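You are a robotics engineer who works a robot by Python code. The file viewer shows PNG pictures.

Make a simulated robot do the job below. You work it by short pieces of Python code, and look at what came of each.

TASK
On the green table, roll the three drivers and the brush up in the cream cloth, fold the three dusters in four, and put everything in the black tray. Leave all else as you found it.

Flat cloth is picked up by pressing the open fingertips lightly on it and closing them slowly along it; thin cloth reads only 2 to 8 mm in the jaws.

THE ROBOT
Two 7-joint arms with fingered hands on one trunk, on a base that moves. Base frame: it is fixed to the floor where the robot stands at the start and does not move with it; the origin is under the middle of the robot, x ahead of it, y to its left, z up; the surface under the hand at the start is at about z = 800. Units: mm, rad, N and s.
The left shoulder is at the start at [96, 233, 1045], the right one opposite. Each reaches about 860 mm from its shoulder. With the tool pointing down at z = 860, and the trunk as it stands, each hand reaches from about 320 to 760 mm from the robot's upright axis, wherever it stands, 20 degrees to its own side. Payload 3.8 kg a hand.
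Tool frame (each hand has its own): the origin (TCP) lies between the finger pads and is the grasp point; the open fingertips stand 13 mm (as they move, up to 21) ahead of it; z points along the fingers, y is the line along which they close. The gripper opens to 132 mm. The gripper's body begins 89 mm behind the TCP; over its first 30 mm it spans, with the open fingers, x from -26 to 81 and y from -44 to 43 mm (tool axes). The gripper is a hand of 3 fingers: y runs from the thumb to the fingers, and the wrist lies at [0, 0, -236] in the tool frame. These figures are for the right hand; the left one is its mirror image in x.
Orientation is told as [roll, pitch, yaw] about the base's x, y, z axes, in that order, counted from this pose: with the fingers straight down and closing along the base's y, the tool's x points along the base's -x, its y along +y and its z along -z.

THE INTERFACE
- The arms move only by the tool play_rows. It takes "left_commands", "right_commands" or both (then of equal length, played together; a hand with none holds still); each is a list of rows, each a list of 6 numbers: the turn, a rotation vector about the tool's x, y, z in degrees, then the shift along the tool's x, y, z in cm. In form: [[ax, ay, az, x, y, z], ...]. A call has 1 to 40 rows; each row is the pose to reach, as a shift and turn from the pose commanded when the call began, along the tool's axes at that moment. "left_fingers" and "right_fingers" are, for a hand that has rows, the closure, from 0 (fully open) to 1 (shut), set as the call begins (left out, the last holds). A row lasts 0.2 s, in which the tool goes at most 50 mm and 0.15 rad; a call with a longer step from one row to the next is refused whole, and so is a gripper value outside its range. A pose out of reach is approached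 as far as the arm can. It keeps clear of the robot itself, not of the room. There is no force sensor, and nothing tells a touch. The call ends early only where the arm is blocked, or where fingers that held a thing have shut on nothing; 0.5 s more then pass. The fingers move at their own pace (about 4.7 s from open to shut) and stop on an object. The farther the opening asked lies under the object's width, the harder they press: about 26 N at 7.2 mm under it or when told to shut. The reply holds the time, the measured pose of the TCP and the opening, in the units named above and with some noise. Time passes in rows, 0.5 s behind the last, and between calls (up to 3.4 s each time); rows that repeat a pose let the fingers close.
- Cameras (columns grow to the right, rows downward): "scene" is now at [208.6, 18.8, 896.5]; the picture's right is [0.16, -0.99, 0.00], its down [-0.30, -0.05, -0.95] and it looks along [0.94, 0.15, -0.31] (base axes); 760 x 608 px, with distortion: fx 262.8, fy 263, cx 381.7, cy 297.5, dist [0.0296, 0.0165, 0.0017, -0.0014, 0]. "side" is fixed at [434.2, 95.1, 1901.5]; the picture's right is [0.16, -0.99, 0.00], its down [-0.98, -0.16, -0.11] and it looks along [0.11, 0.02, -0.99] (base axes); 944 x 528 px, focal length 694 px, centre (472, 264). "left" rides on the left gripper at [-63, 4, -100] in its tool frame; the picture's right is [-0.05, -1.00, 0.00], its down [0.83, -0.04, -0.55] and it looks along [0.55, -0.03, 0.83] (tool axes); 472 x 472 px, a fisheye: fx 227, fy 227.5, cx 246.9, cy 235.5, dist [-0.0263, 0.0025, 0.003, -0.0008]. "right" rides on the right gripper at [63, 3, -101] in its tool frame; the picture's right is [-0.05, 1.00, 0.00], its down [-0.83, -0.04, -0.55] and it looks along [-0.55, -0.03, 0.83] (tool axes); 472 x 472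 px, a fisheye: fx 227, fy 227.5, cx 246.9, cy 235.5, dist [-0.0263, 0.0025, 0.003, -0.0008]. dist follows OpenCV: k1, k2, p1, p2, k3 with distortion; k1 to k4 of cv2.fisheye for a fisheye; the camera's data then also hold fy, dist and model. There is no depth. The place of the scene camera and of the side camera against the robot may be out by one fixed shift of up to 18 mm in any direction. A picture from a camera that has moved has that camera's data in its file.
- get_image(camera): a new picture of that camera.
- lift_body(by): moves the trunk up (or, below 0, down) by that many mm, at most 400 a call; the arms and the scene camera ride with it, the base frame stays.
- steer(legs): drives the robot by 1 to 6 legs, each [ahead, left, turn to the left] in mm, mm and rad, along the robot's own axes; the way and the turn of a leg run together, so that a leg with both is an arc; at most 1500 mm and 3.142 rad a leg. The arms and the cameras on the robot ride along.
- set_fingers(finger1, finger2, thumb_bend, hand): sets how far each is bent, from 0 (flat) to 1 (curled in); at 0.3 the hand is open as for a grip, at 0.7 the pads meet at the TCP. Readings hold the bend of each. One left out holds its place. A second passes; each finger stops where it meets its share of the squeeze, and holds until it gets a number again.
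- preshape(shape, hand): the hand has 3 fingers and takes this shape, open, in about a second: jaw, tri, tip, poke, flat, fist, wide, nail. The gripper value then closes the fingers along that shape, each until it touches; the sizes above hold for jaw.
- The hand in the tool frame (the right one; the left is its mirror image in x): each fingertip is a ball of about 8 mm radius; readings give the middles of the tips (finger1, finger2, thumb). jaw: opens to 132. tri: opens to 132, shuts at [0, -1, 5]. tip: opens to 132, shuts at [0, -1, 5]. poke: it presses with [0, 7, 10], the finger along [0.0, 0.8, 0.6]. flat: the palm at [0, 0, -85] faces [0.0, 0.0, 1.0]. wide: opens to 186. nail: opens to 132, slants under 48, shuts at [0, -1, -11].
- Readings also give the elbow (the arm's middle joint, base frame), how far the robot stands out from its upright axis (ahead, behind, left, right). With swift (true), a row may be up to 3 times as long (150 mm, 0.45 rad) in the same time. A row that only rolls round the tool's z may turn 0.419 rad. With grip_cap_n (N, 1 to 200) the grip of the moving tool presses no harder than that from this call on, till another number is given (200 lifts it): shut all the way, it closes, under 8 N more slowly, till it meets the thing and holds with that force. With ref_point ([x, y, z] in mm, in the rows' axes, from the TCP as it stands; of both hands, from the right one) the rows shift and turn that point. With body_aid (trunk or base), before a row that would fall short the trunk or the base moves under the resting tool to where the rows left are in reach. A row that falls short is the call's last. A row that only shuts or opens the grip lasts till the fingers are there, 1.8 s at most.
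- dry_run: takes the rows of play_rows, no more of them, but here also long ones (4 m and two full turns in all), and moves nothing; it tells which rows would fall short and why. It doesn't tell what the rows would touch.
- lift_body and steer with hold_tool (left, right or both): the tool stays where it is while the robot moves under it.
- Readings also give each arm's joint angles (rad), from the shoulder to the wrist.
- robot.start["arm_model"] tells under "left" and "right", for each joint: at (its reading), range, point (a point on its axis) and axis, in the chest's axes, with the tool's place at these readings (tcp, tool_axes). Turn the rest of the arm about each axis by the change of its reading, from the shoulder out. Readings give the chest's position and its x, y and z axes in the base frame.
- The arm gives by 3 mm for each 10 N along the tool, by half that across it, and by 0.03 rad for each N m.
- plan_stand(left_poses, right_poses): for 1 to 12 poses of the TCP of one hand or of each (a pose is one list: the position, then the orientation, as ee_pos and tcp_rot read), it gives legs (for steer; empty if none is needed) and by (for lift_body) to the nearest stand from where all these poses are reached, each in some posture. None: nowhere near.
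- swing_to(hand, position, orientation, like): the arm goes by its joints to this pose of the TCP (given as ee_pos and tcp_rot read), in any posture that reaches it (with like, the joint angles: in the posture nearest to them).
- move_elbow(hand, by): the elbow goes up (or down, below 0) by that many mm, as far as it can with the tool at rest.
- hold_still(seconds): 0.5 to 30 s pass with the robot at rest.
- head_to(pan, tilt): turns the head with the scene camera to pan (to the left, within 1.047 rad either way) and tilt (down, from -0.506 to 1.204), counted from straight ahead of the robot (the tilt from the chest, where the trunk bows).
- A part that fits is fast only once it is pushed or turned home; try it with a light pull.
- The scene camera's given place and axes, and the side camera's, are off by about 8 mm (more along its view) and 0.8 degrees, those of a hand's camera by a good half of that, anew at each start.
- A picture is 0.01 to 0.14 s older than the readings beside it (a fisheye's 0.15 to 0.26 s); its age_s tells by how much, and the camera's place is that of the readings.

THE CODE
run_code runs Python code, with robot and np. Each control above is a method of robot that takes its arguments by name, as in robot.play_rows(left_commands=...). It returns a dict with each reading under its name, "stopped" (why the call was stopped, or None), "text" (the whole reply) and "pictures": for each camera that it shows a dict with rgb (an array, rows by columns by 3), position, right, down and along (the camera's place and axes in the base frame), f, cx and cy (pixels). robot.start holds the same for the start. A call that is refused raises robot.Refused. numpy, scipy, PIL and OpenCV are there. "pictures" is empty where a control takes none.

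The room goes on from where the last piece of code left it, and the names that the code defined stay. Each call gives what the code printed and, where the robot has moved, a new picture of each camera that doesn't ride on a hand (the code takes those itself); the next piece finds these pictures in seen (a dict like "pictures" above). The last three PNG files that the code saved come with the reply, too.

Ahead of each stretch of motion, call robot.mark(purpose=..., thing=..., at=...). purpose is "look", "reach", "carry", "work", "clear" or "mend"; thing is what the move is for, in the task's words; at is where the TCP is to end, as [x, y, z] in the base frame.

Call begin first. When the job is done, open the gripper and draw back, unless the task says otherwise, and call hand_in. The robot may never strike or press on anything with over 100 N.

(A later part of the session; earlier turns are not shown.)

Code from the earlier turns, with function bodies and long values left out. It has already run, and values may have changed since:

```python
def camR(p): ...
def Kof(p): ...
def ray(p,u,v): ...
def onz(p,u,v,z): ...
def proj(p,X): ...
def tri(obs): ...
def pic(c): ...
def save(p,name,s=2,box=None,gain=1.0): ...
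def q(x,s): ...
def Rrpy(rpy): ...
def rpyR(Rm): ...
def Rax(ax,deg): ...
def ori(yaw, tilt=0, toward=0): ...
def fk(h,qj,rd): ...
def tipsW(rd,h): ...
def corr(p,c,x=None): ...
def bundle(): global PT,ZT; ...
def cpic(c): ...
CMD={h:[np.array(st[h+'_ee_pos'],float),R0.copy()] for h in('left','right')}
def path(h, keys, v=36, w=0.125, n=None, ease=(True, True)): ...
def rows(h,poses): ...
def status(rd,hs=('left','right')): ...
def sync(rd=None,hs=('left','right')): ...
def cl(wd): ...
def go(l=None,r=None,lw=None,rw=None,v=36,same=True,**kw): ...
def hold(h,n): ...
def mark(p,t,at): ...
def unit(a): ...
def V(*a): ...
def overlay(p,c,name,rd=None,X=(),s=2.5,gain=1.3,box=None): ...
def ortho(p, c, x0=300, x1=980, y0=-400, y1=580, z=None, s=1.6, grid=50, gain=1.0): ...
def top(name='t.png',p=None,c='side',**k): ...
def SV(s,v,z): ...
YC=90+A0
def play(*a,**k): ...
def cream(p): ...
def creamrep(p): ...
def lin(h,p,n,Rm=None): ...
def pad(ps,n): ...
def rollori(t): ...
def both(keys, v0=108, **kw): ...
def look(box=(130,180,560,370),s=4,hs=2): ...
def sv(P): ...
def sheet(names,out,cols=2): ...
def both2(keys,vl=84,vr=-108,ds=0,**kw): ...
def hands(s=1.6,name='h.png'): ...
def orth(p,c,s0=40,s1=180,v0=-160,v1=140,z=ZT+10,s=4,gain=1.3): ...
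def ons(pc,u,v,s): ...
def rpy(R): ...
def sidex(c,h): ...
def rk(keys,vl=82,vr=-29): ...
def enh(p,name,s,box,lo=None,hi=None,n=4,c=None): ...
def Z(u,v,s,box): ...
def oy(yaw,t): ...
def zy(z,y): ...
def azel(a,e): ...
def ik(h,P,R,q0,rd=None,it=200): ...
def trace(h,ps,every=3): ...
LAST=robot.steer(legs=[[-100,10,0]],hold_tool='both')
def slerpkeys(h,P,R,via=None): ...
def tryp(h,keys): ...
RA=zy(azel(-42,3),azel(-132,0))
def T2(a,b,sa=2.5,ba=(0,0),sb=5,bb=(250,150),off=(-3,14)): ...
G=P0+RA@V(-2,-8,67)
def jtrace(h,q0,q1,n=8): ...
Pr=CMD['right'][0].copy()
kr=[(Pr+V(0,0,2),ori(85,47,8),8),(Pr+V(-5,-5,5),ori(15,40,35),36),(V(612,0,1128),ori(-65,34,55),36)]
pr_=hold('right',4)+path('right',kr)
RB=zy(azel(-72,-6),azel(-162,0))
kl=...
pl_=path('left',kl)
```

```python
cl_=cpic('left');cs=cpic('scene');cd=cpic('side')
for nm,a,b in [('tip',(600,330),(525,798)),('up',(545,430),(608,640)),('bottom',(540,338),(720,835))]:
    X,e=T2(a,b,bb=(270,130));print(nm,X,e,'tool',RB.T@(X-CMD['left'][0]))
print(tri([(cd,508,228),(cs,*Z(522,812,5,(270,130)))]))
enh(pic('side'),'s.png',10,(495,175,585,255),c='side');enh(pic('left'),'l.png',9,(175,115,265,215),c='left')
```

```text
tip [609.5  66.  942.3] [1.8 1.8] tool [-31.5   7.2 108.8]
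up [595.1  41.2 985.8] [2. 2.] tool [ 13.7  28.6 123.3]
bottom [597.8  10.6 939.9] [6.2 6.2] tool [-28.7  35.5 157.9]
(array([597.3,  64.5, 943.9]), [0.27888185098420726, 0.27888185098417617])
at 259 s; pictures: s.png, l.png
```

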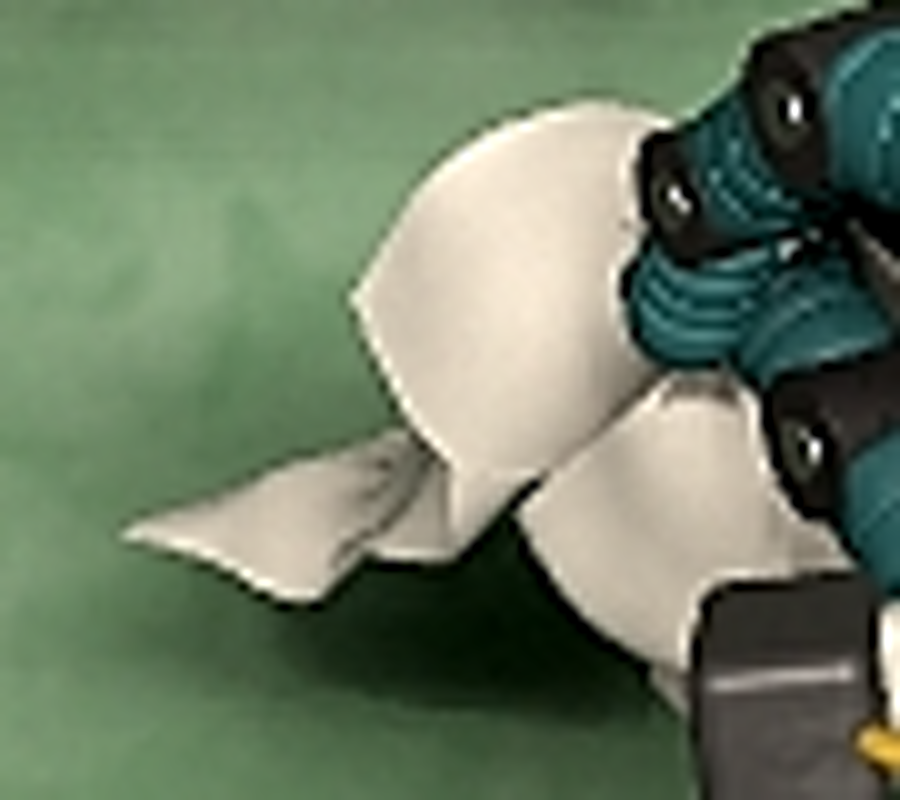

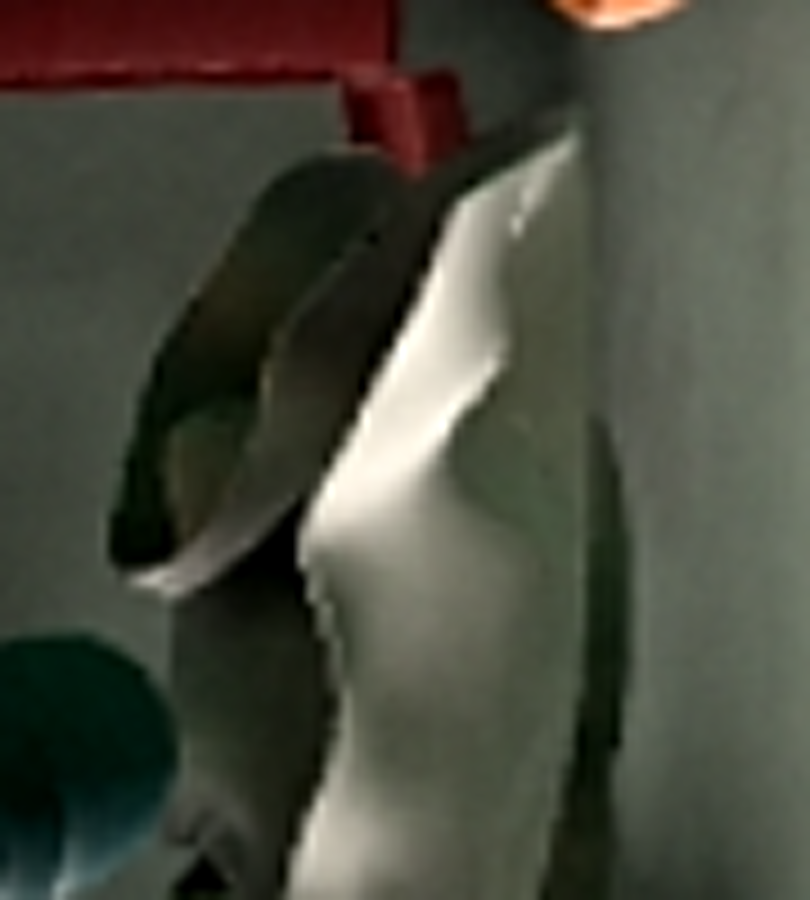

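```python
P0=CMD['left'][0].copy();G=P0+RB@V(-17,10,124);print(G)
RB2=zy(azel(-70,-9),azel(-160,0))
kl=[(P0+RB@V(-14,8,70),RB2,24),(G,RB2,14)]
trace('left',path('left',kl),3)
mark('reach','white duster',G)
go(l=kl,lw=44);print(LAST['left_elbow'])
overlay(pic('left'),'left','l.png',s=4,gain=1.3,box=(130,80,370,320));overlay(pic('scene'),'scene','c.png',s=6,gain=1.4,box=(310,200,490,340))
```

```text
[612.   49.3 955.1]
2 [1.23, 1.05, -0.47, 1.83, -1.09, 0.67, 0.81] 0.0 elbow [290. 495. 914.] wrist [ 517.  321. 1001.]
5 [1.33, 0.97, -0.58, 1.79, -1.19, 0.6, 0.88] 0.0 elbow [317. 470. 913.] wrist [530. 276. 993.]
6 [1.34, 0.96, -0.6, 1.78, -1.21, 0.59, 0.89] 0.0 elbow [321. 465. 913.] wrist [532. 269. 992.]
left [611.6, 48.8, 955.1] err [-0.4 -0.5 -0. ] [-0.1  0.1 -0.2] w 42.8 tips [[-11.8, 30.4, 4.9], [12.5, 30.7, 4.4], [1.3, -31.1, 3.9]] q [1.34, 0.96, -0.6, 1.78, -1.2, 0.59, 0.88]
[321.1, 465.0, 911.9]
at 261 s; pictures: scene, side, l.png, c.png
```

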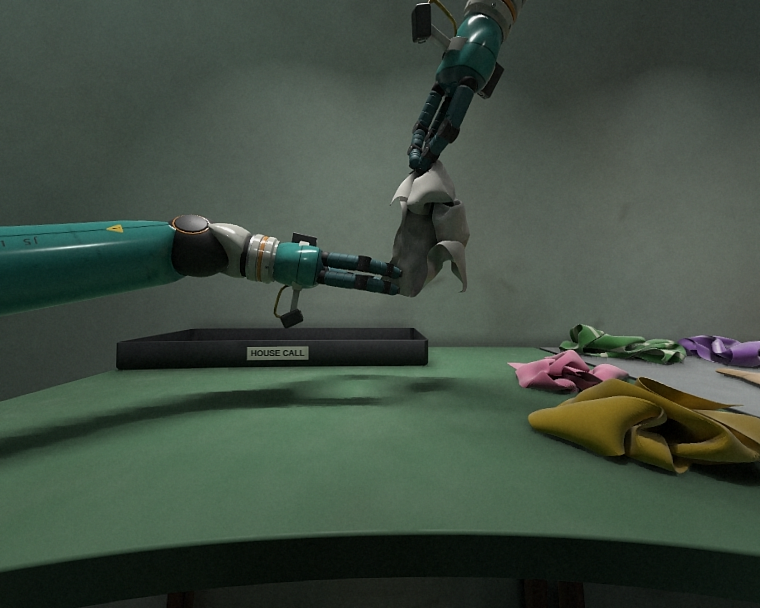

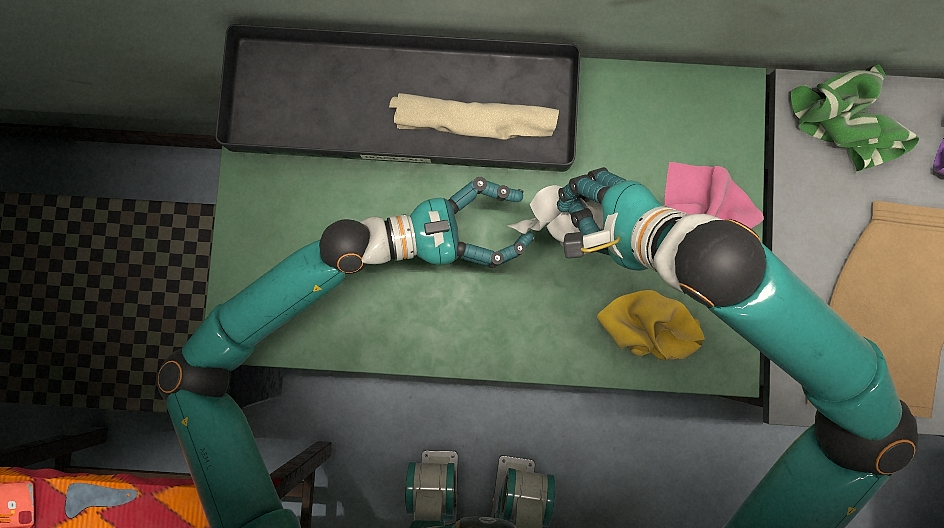

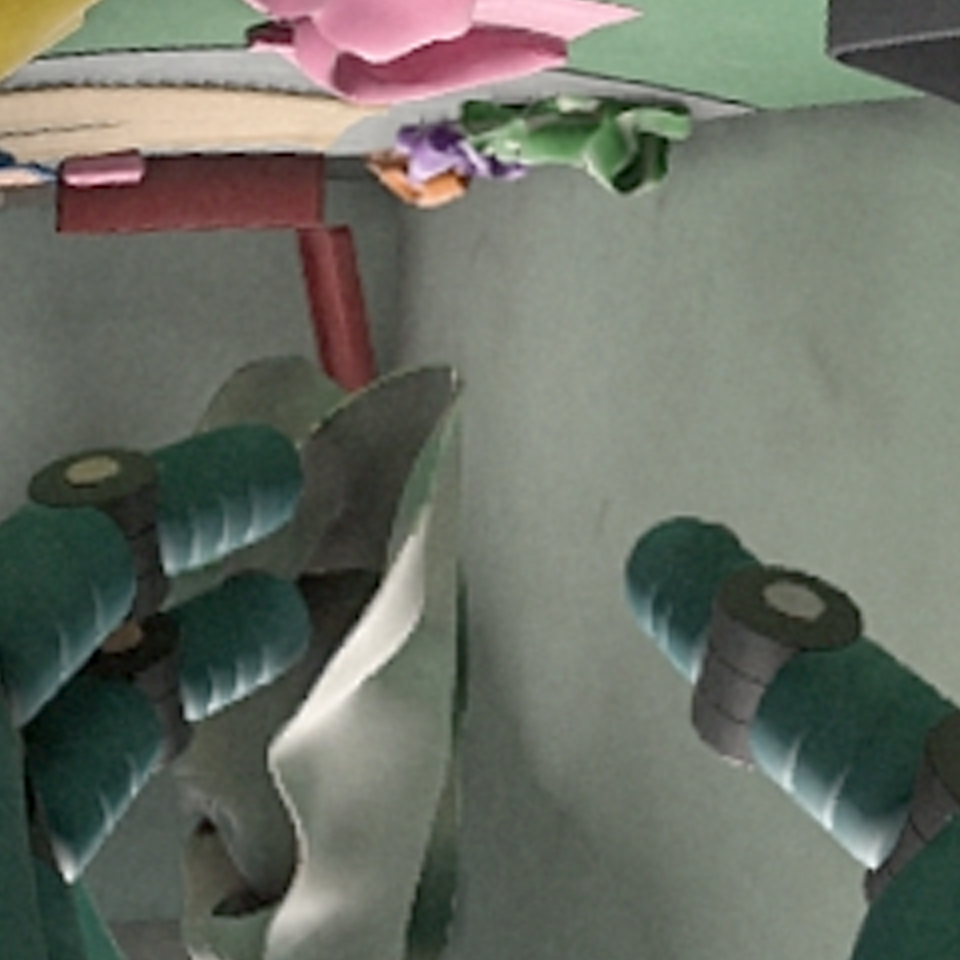

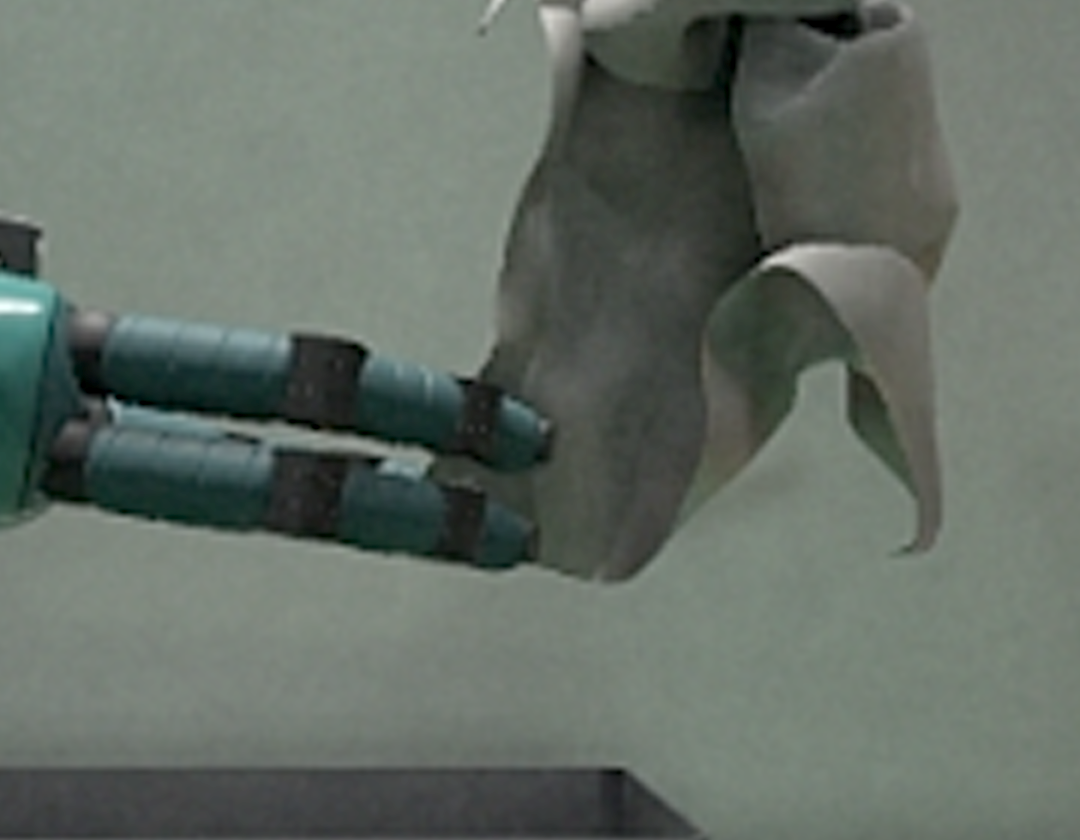

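```python
play(l=hold('left',1),lw=0,grip_cap_n=20)
overlay(pic('left'),'left','l.png',s=4,gain=1.3,box=(130,80,370,320));overlay(pic('scene'),'scene','c.png',s=5,gain=1.4,box=(310,140,510,340))
```

```text
left [611.6, 48.9, 955.1] err [-0.4 -0.4 -0. ] [-0.1  0.1 -0.3] w 0.0 tips [[-12.5, 1.4, 4.8], [12.3, 4.2, 5.2], [-0.3, -3.1, 4.8]] q [1.34, 0.96, -0.6, 1.78, -1.2, 0.59, 0.88]
at 265 s; pictures: scene, side, l.png, c.png
```

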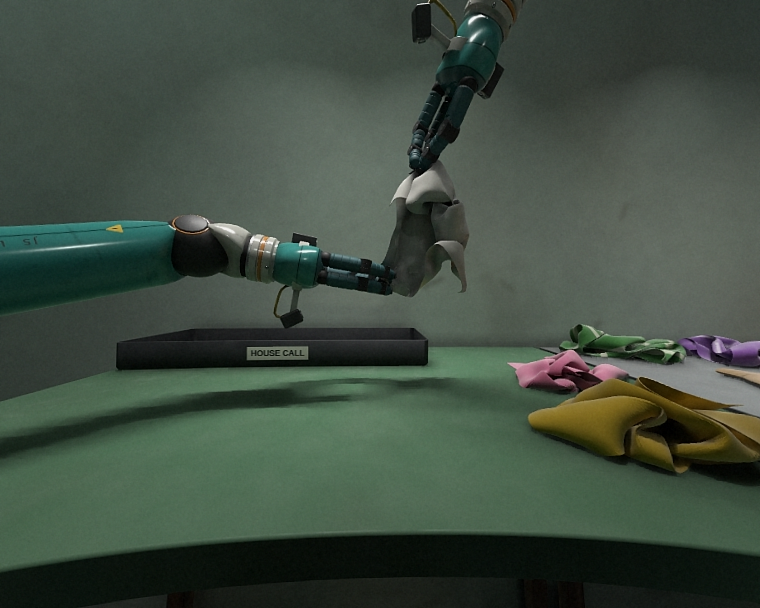

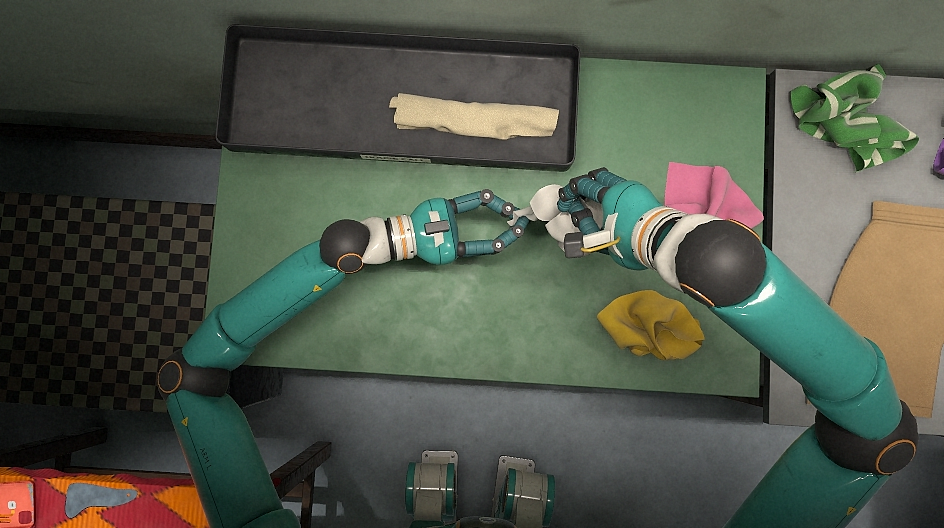

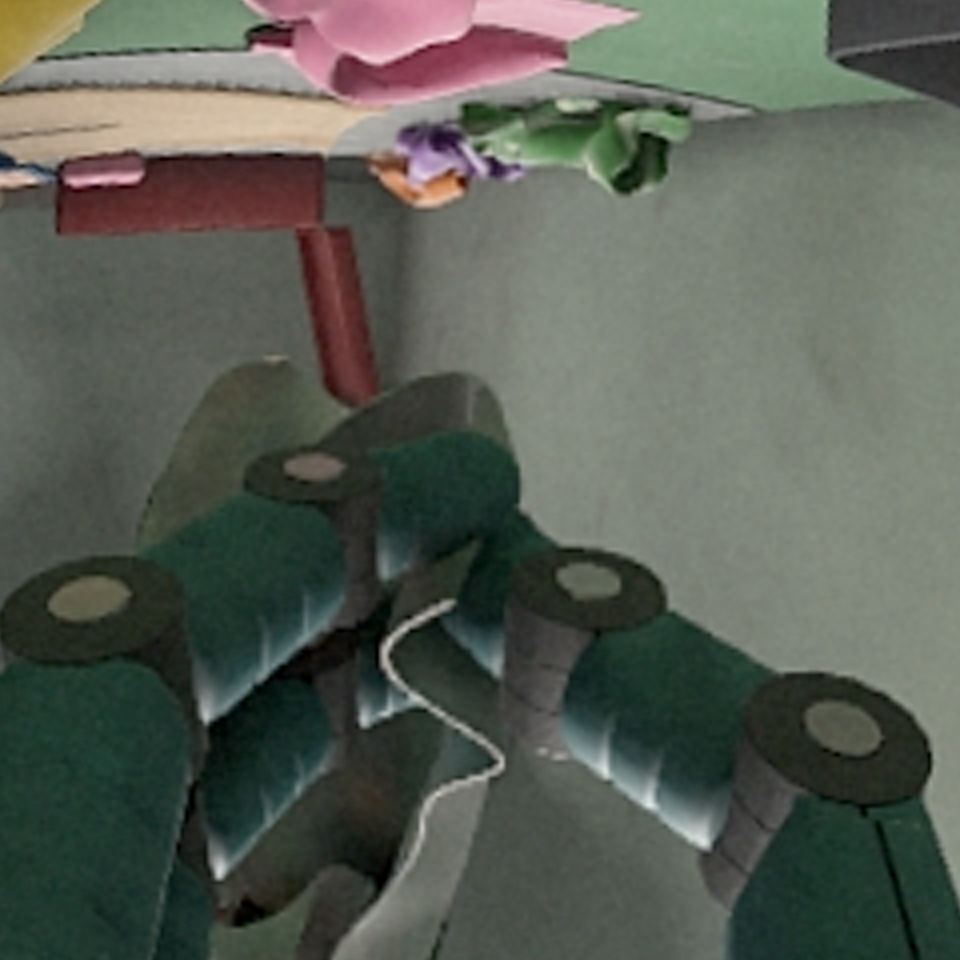

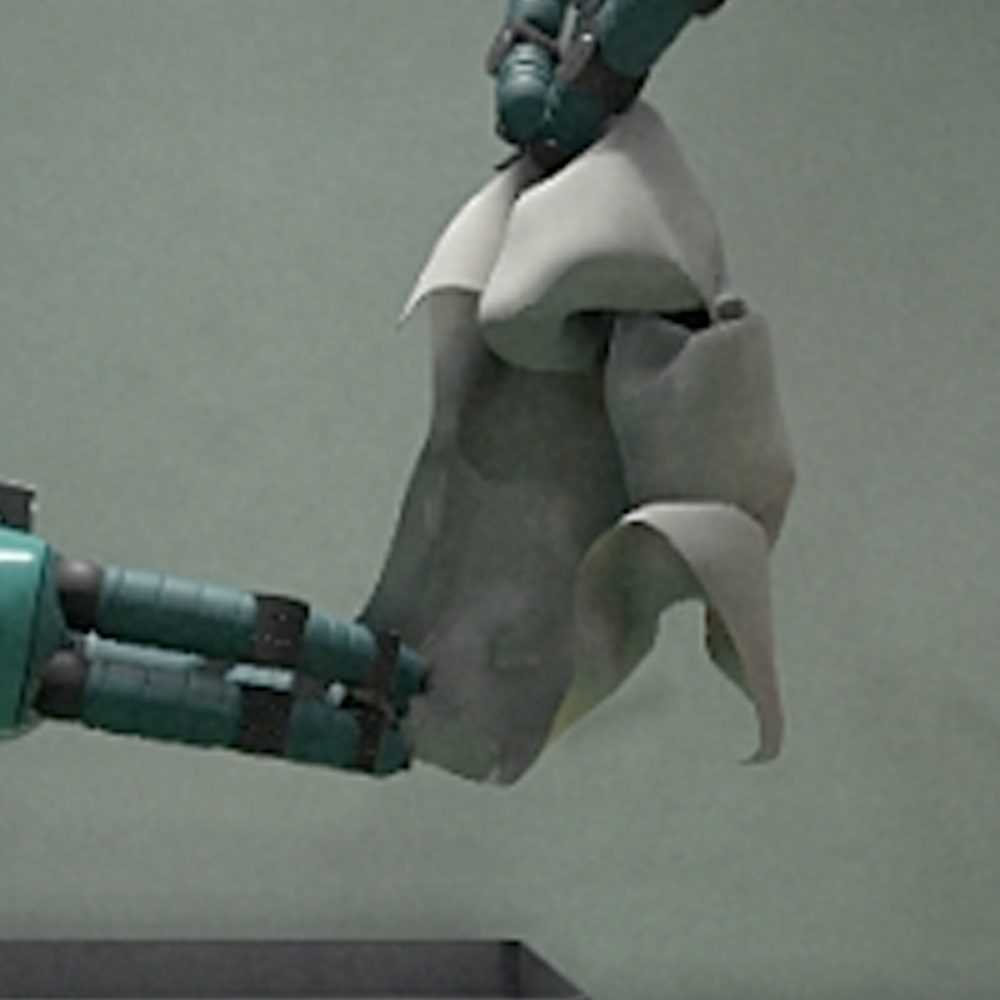

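```python
Pr=CMD['right'][0].copy()
kl=[(V(612,55,985),zy(azel(-68,-18),azel(-162,0)),12),(V(605,80,1080),ori(98,45,-58),24),(V(600,85,1135),ori(YC,30,-45),14)]
kr=[(Pr+V(-3,-6,2),ori(-60,34,57),4),(V(600,-75,1115),ori(-20,38,68),36),(V(590,-130,1050),ori(45,50,78),36),(V(590,-125,985),ori(YC,68,80),36)]
pr_=path('right',kr);pl_=hold('left',3)+path('left',kl)
trace('left',pl_,3);trace('right',pr_,3);o=play(pl_,pr_,dry=True)
```

```text
2 [1.34, 0.96, -0.6, 1.78, -1.2, 0.59, 0.89] 0.0 elbow [321. 465. 913.] wrist [532. 269. 992.]
5 [1.57, 1.08, -0.72, 1.82, -1.32, 0.69, 1.17] 0.0 elbow [337. 476. 984.] wrist [ 528.  262. 1071.]
8 [1.88, 1.12, -0.8, 1.75, -1.37, 1.03, 1.23] 0.0 elbow [ 354.  461. 1060.] wrist [ 522.  245. 1182.]
11 [2.18, 1.04, -0.89, 1.59, -1.39, 1.38, 1.19] 0.0 elbow [ 370.  420. 1127.] wrist [ 516.  207. 1277.]
14 [2.38, 0.92, -0.97, 1.39, -1.4, 1.62, 1.12] 0.0 elbow [ 375.  375. 1175.] wrist [ 516.  169. 1340.]
2 [2.3, 1.11, -0.96, 1.5, 1.83, -1.53, 0.51] 0.0 elbow [ 410. -343. 1160.] wrist [ 538. -129. 1324.]
5 [2.21, 1.21, -0.88, 1.54, 1.9, -1.53, 0.1] 0.0 elbow [ 398. -376. 1142.] wrist [ 543. -178. 1313.]
8 [2.09, 1.29, -0.8, 1.58, 1.97, -1.5, -0.31] 0.0 elbow [ 385. -404. 1123.] wrist [ 546. -220. 1296.]
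11 [1.96, 1.36, -0.71, 1.61, 2.04, -1.46, -0.7] 0.0 elbow [ 371. -427. 1103.] wrist [ 549. -255. 1271.]
14 [1.81, 1.41, -0.63, 1.64, 2.1, -1.41, -1.11] 0.0 elbow [ 356. -446. 1084.] wrist [ 552. -285. 1241.]
17 [1.65, 1.45, -0.54, 1.67, 2.15, -1.33, -1.49] 0.0 elbow [ 342. -461. 1065.] wrist [ 553. -305. 1208.]
20 [1.44, 1.47, -0.42, 1.74, 2.19, -1.19, -1.89] 0.0 elbow [ 325. -476. 1040.] wrist [ 548. -319. 1164.]
23 [1.19, 1.42, -0.27, 1.77, 2.24, -1.07, -2.36] 0.0 elbow [ 311. -484. 1002.] wrist [ 547. -333. 1108.]
26 [1.09, 1.33, -0.19, 1.76, 2.25, -1.07, -2.66] 0.0 elbow [ 309. -481.  969.] wrist [ 552. -341. 1074.]
every row is in reach
left fingertips at the last pose, as now bent (base frame): [[600.0, 94.0, 1126.0], [598.0, 71.0, 1133.0], [604.0, 84.0, 1133.0]]
right fingertips at the last pose, as now bent (base frame): [[594.0, -126.0, 973.0], [585.0, -114.0, 992.0], [595.0, -122.0, 985.0]]
at 265 s; pictures: scene, side
```

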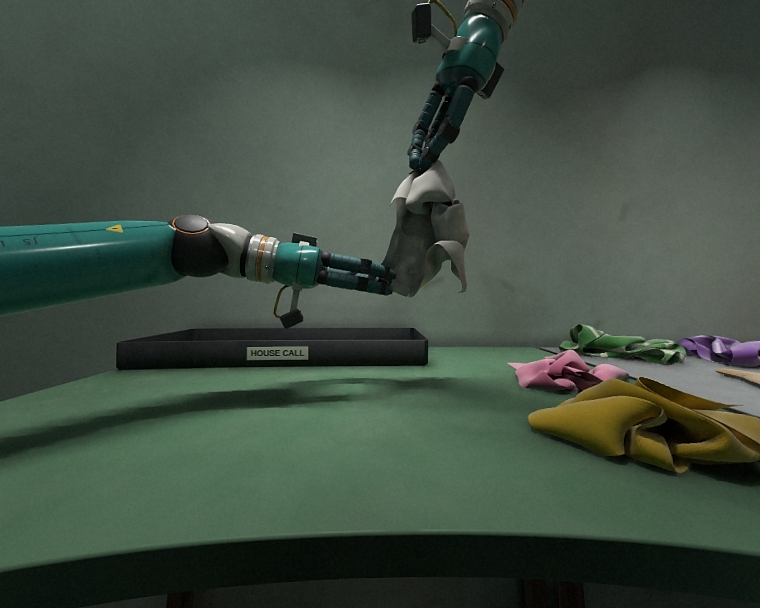

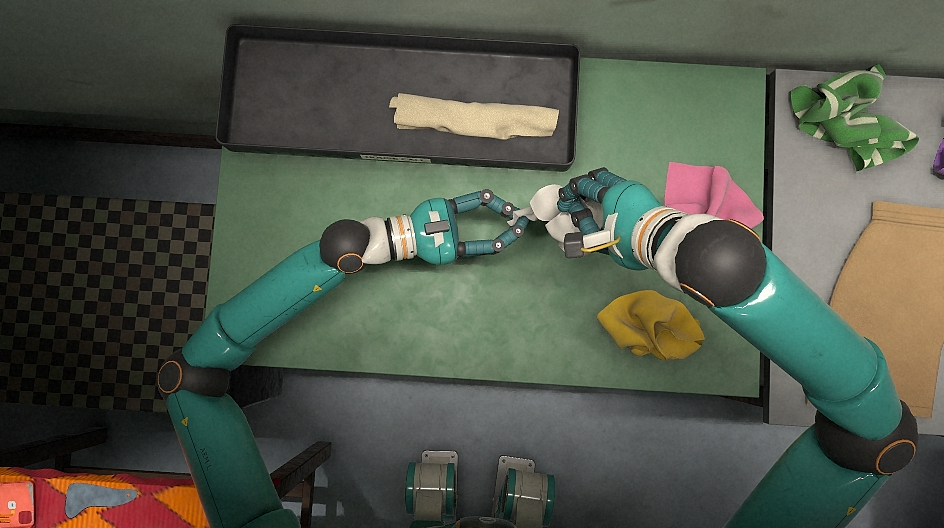

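```python
mark('work','white duster',V(600,85,1135))
pr_=hold('right',1)+pr_;pl_=hold('left',2)+pl_
play(pl_,pr_,rw=50)
overlay(pic('right'),'right','r.png',s=2.5,gain=1.2);enh(pic('scene'),'c.png',4,(270,130,520,410),c='scene',lo=0)
```

```text
left [599.1, 84.8, 1135.1] err [-0.9 -0.2  0.1] [-0.1 -0.2 -0.2] w 0.0 tips [[-11.8, 2.0, 6.1], [12.3, 4.2, 5.2], [-0.6, -1.0, 2.9]] q [2.38, 0.92, -0.96, 1.39, -1.41, 1.63, 1.12]
right [589.2, -125.5, 985.2] err [-0.8 -0.5  0.2] [ 0.   0.1 -0.2] w 50.2 tips [[11.6, 33.3, 4.6], [-12.3, 33.4, 4.5], [0.2, -33.7, 4.0]] q [1.1, 1.35, -0.2, 1.76, 2.27, -1.05, -2.66]
at 274 s; pictures: scene, side, r.png, c.png
```

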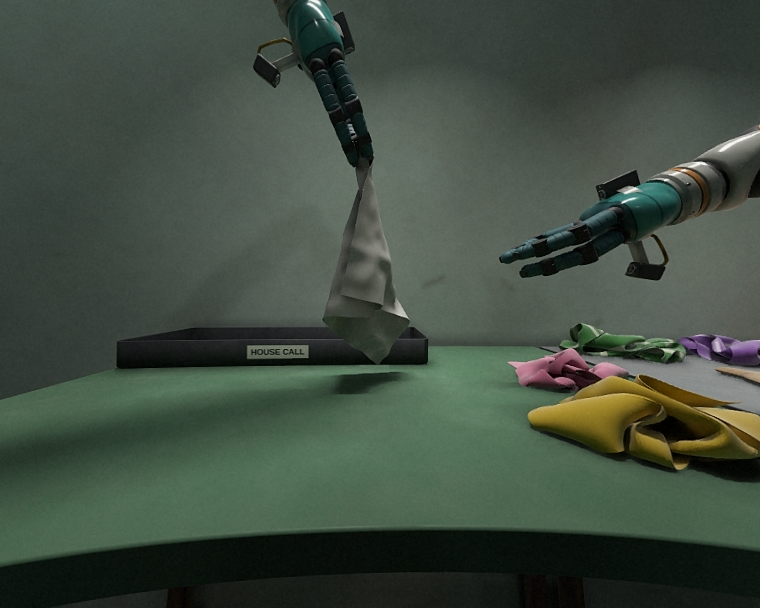

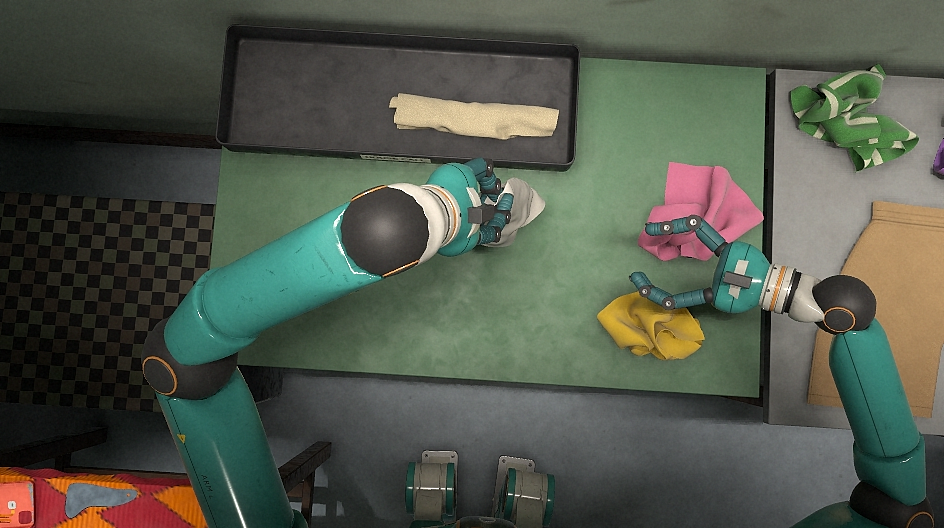

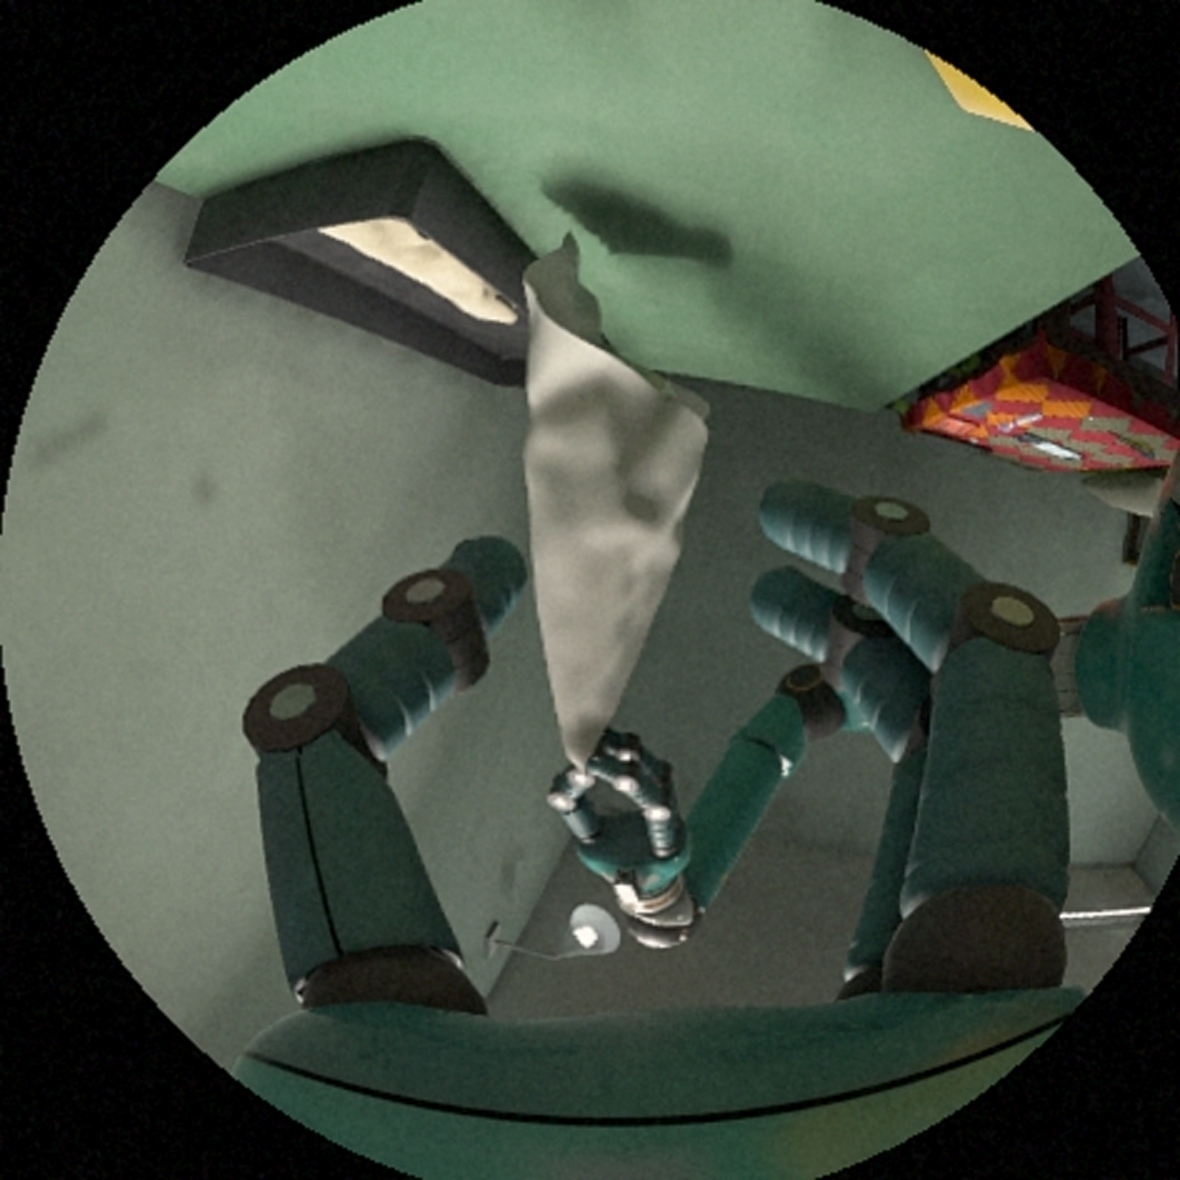

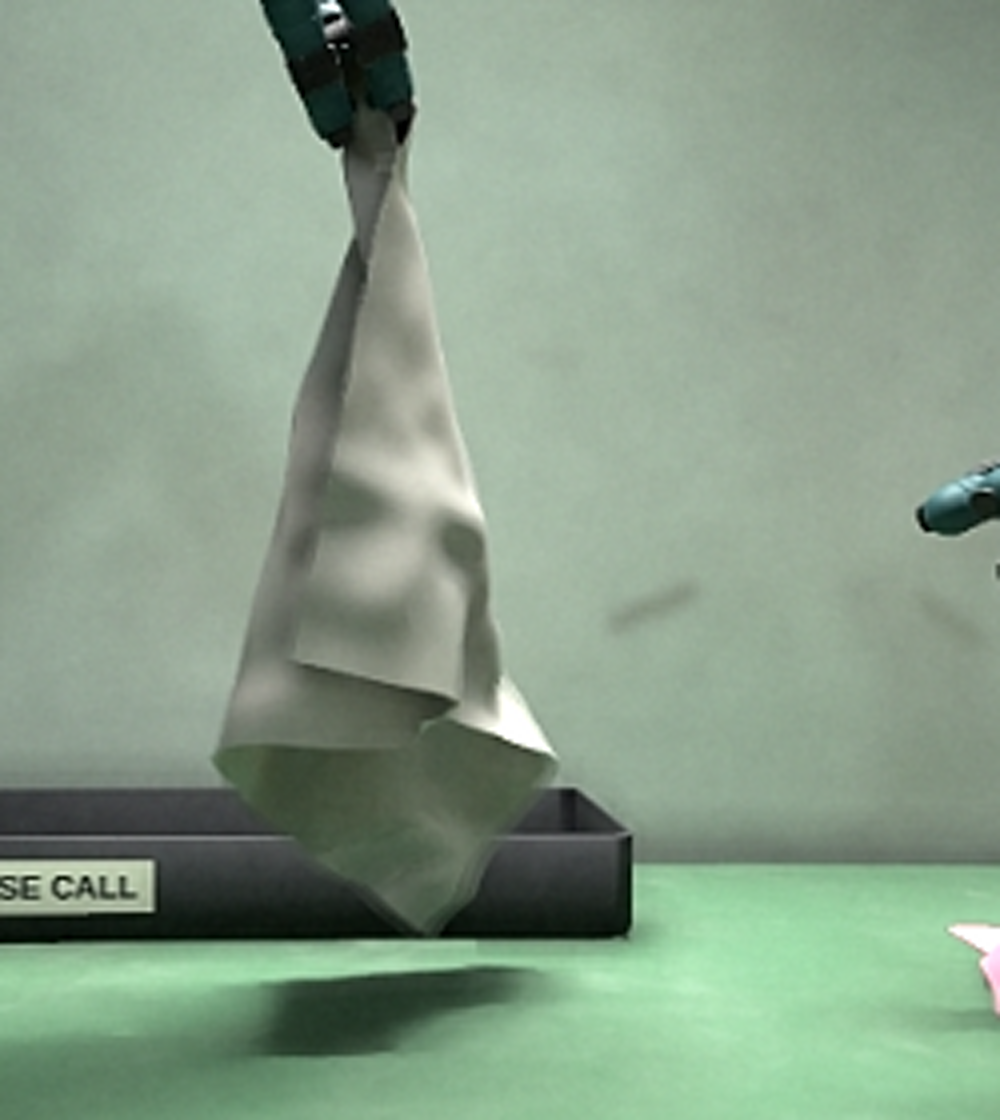

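```python
enh(pic('left'),'l.png',6,(130,110,330,310),c='left');enh(pic('scene'),'c.png',10,(312,250,422,370),c='scene',lo=0);enh(pic('right'),'r.png',8,(195,85,305,225),c='right')
```

```text
at 274 s; pictures: l.png, c.png, r.png
```

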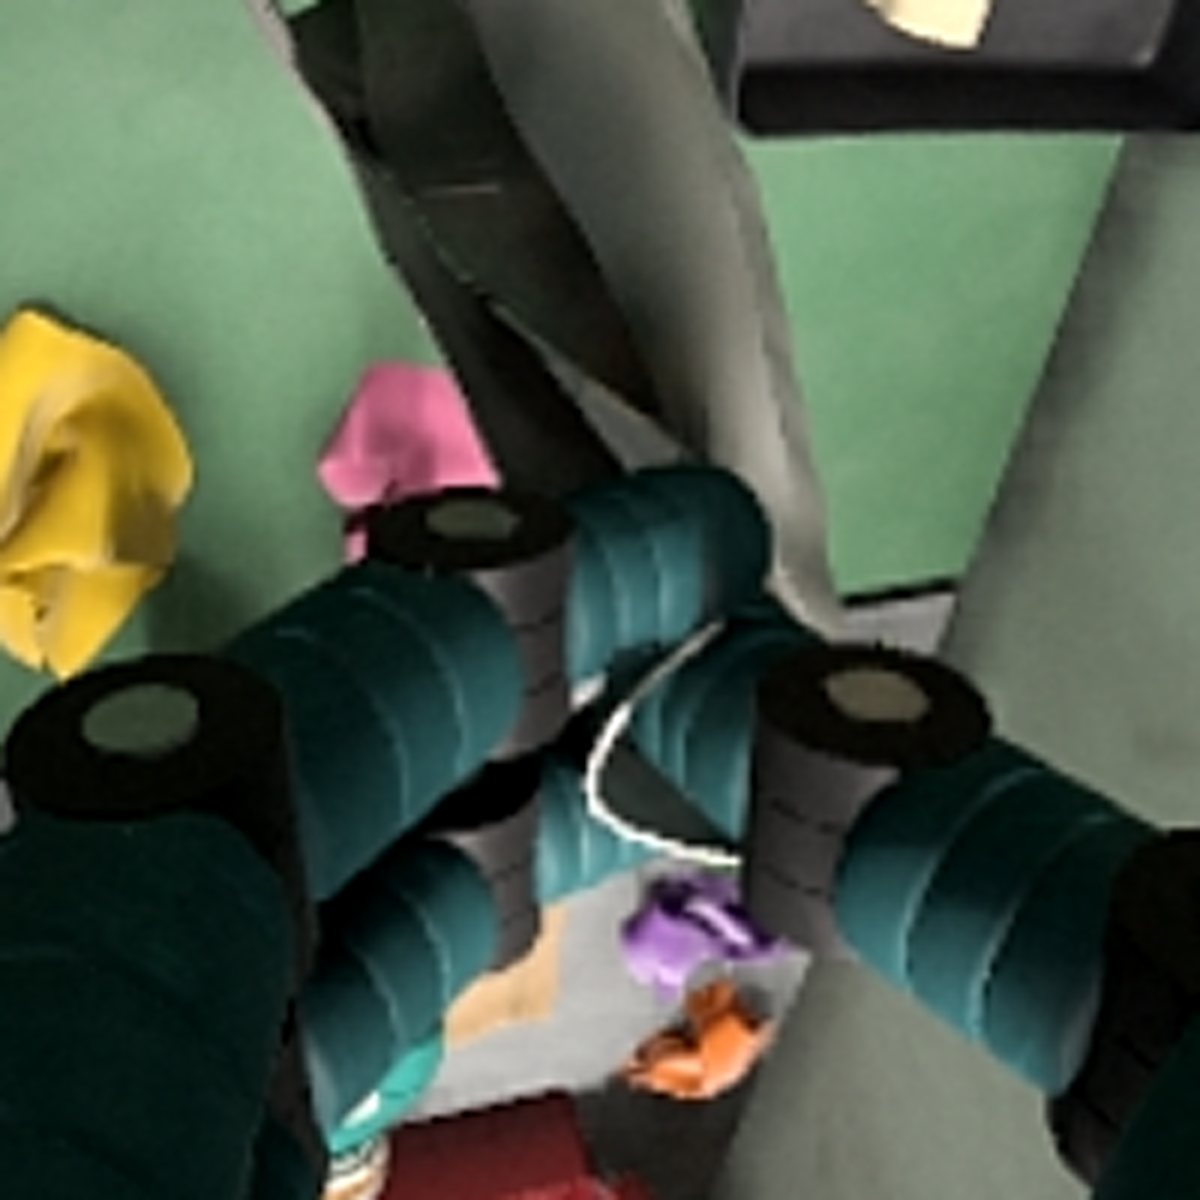

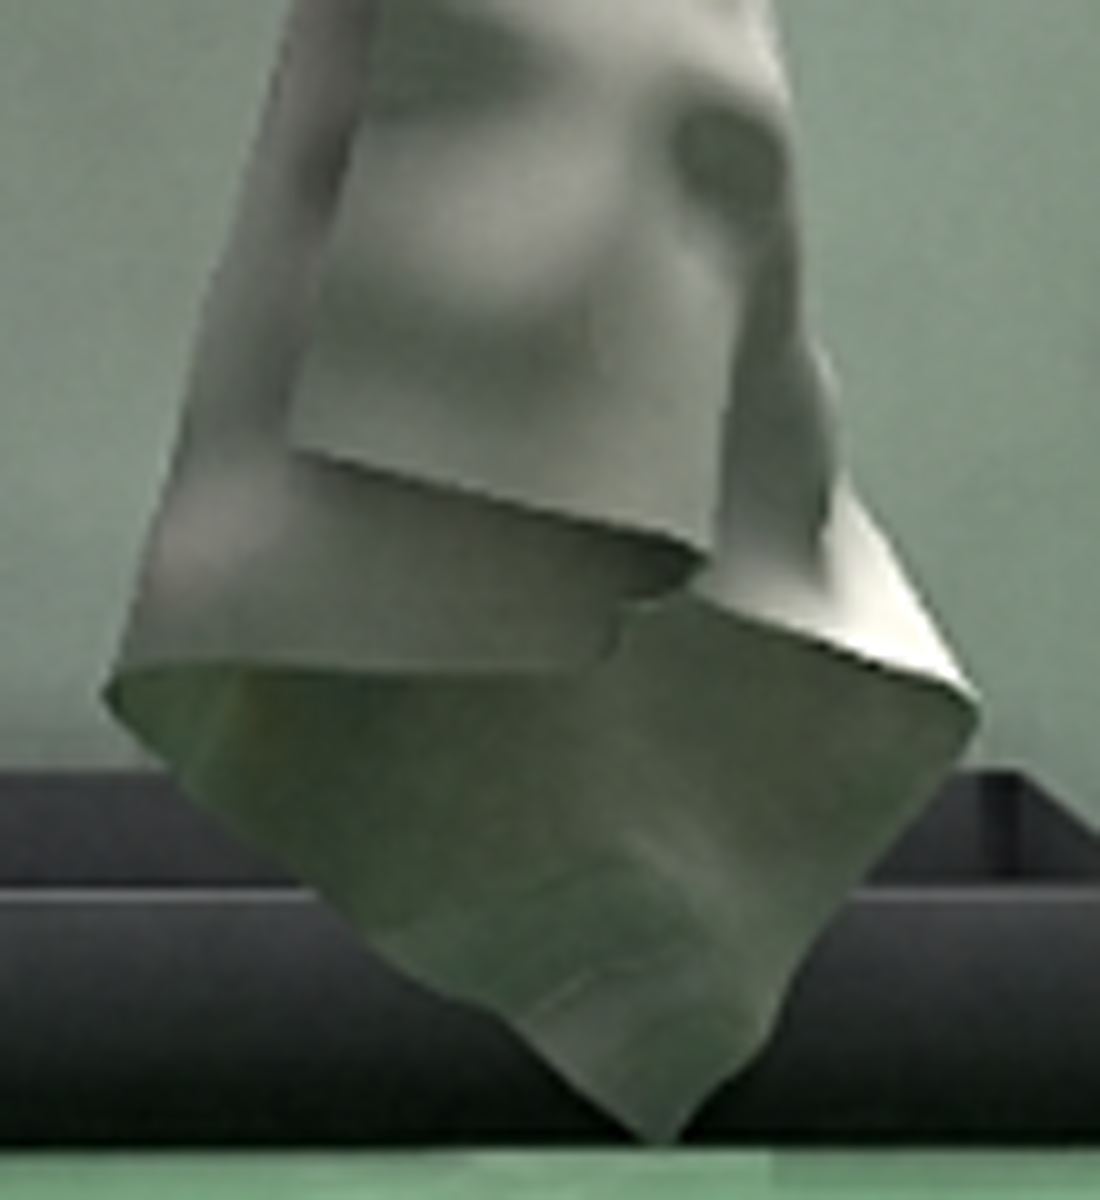

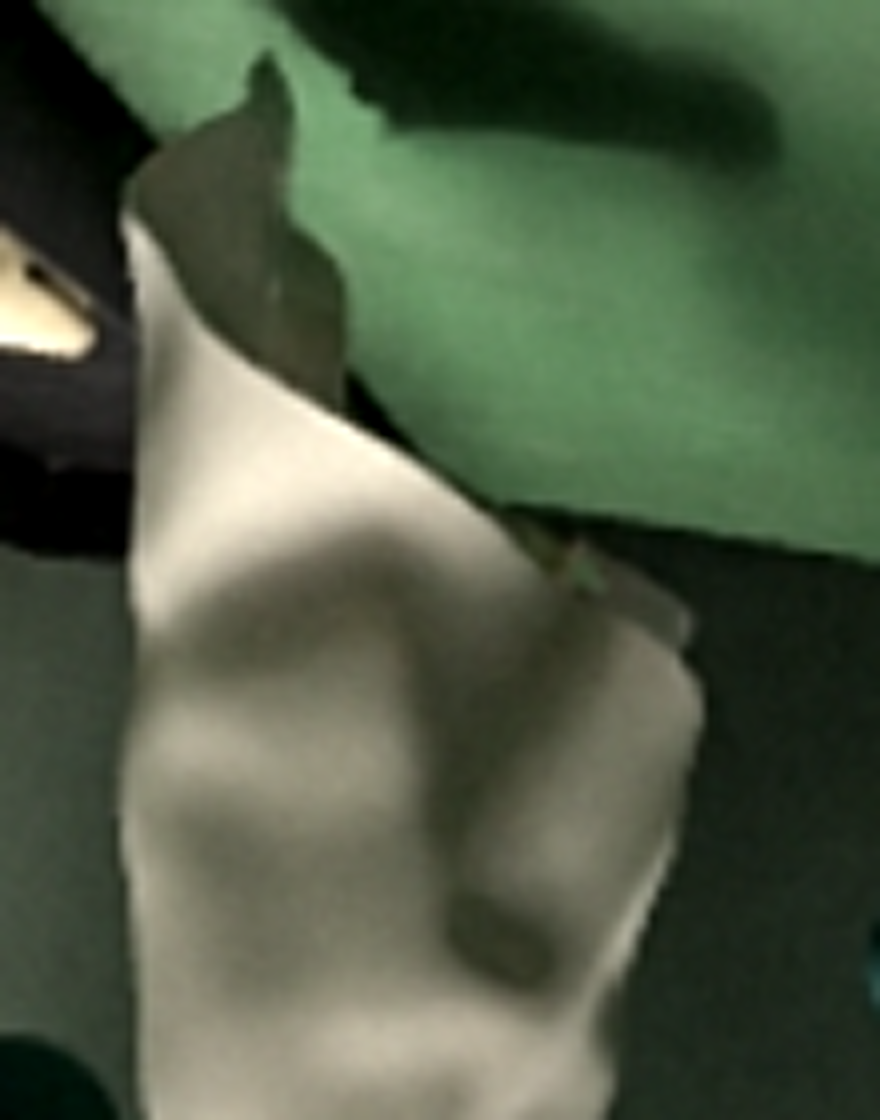

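```python
enh(pic('left'),'l.png',5,(100,0,330,220),c='left');overlay(pic('left'),'left','l2.png',s=2.5,gain=1.8)
```

```text
at 274 s; pictures: l.png, l2.png
```

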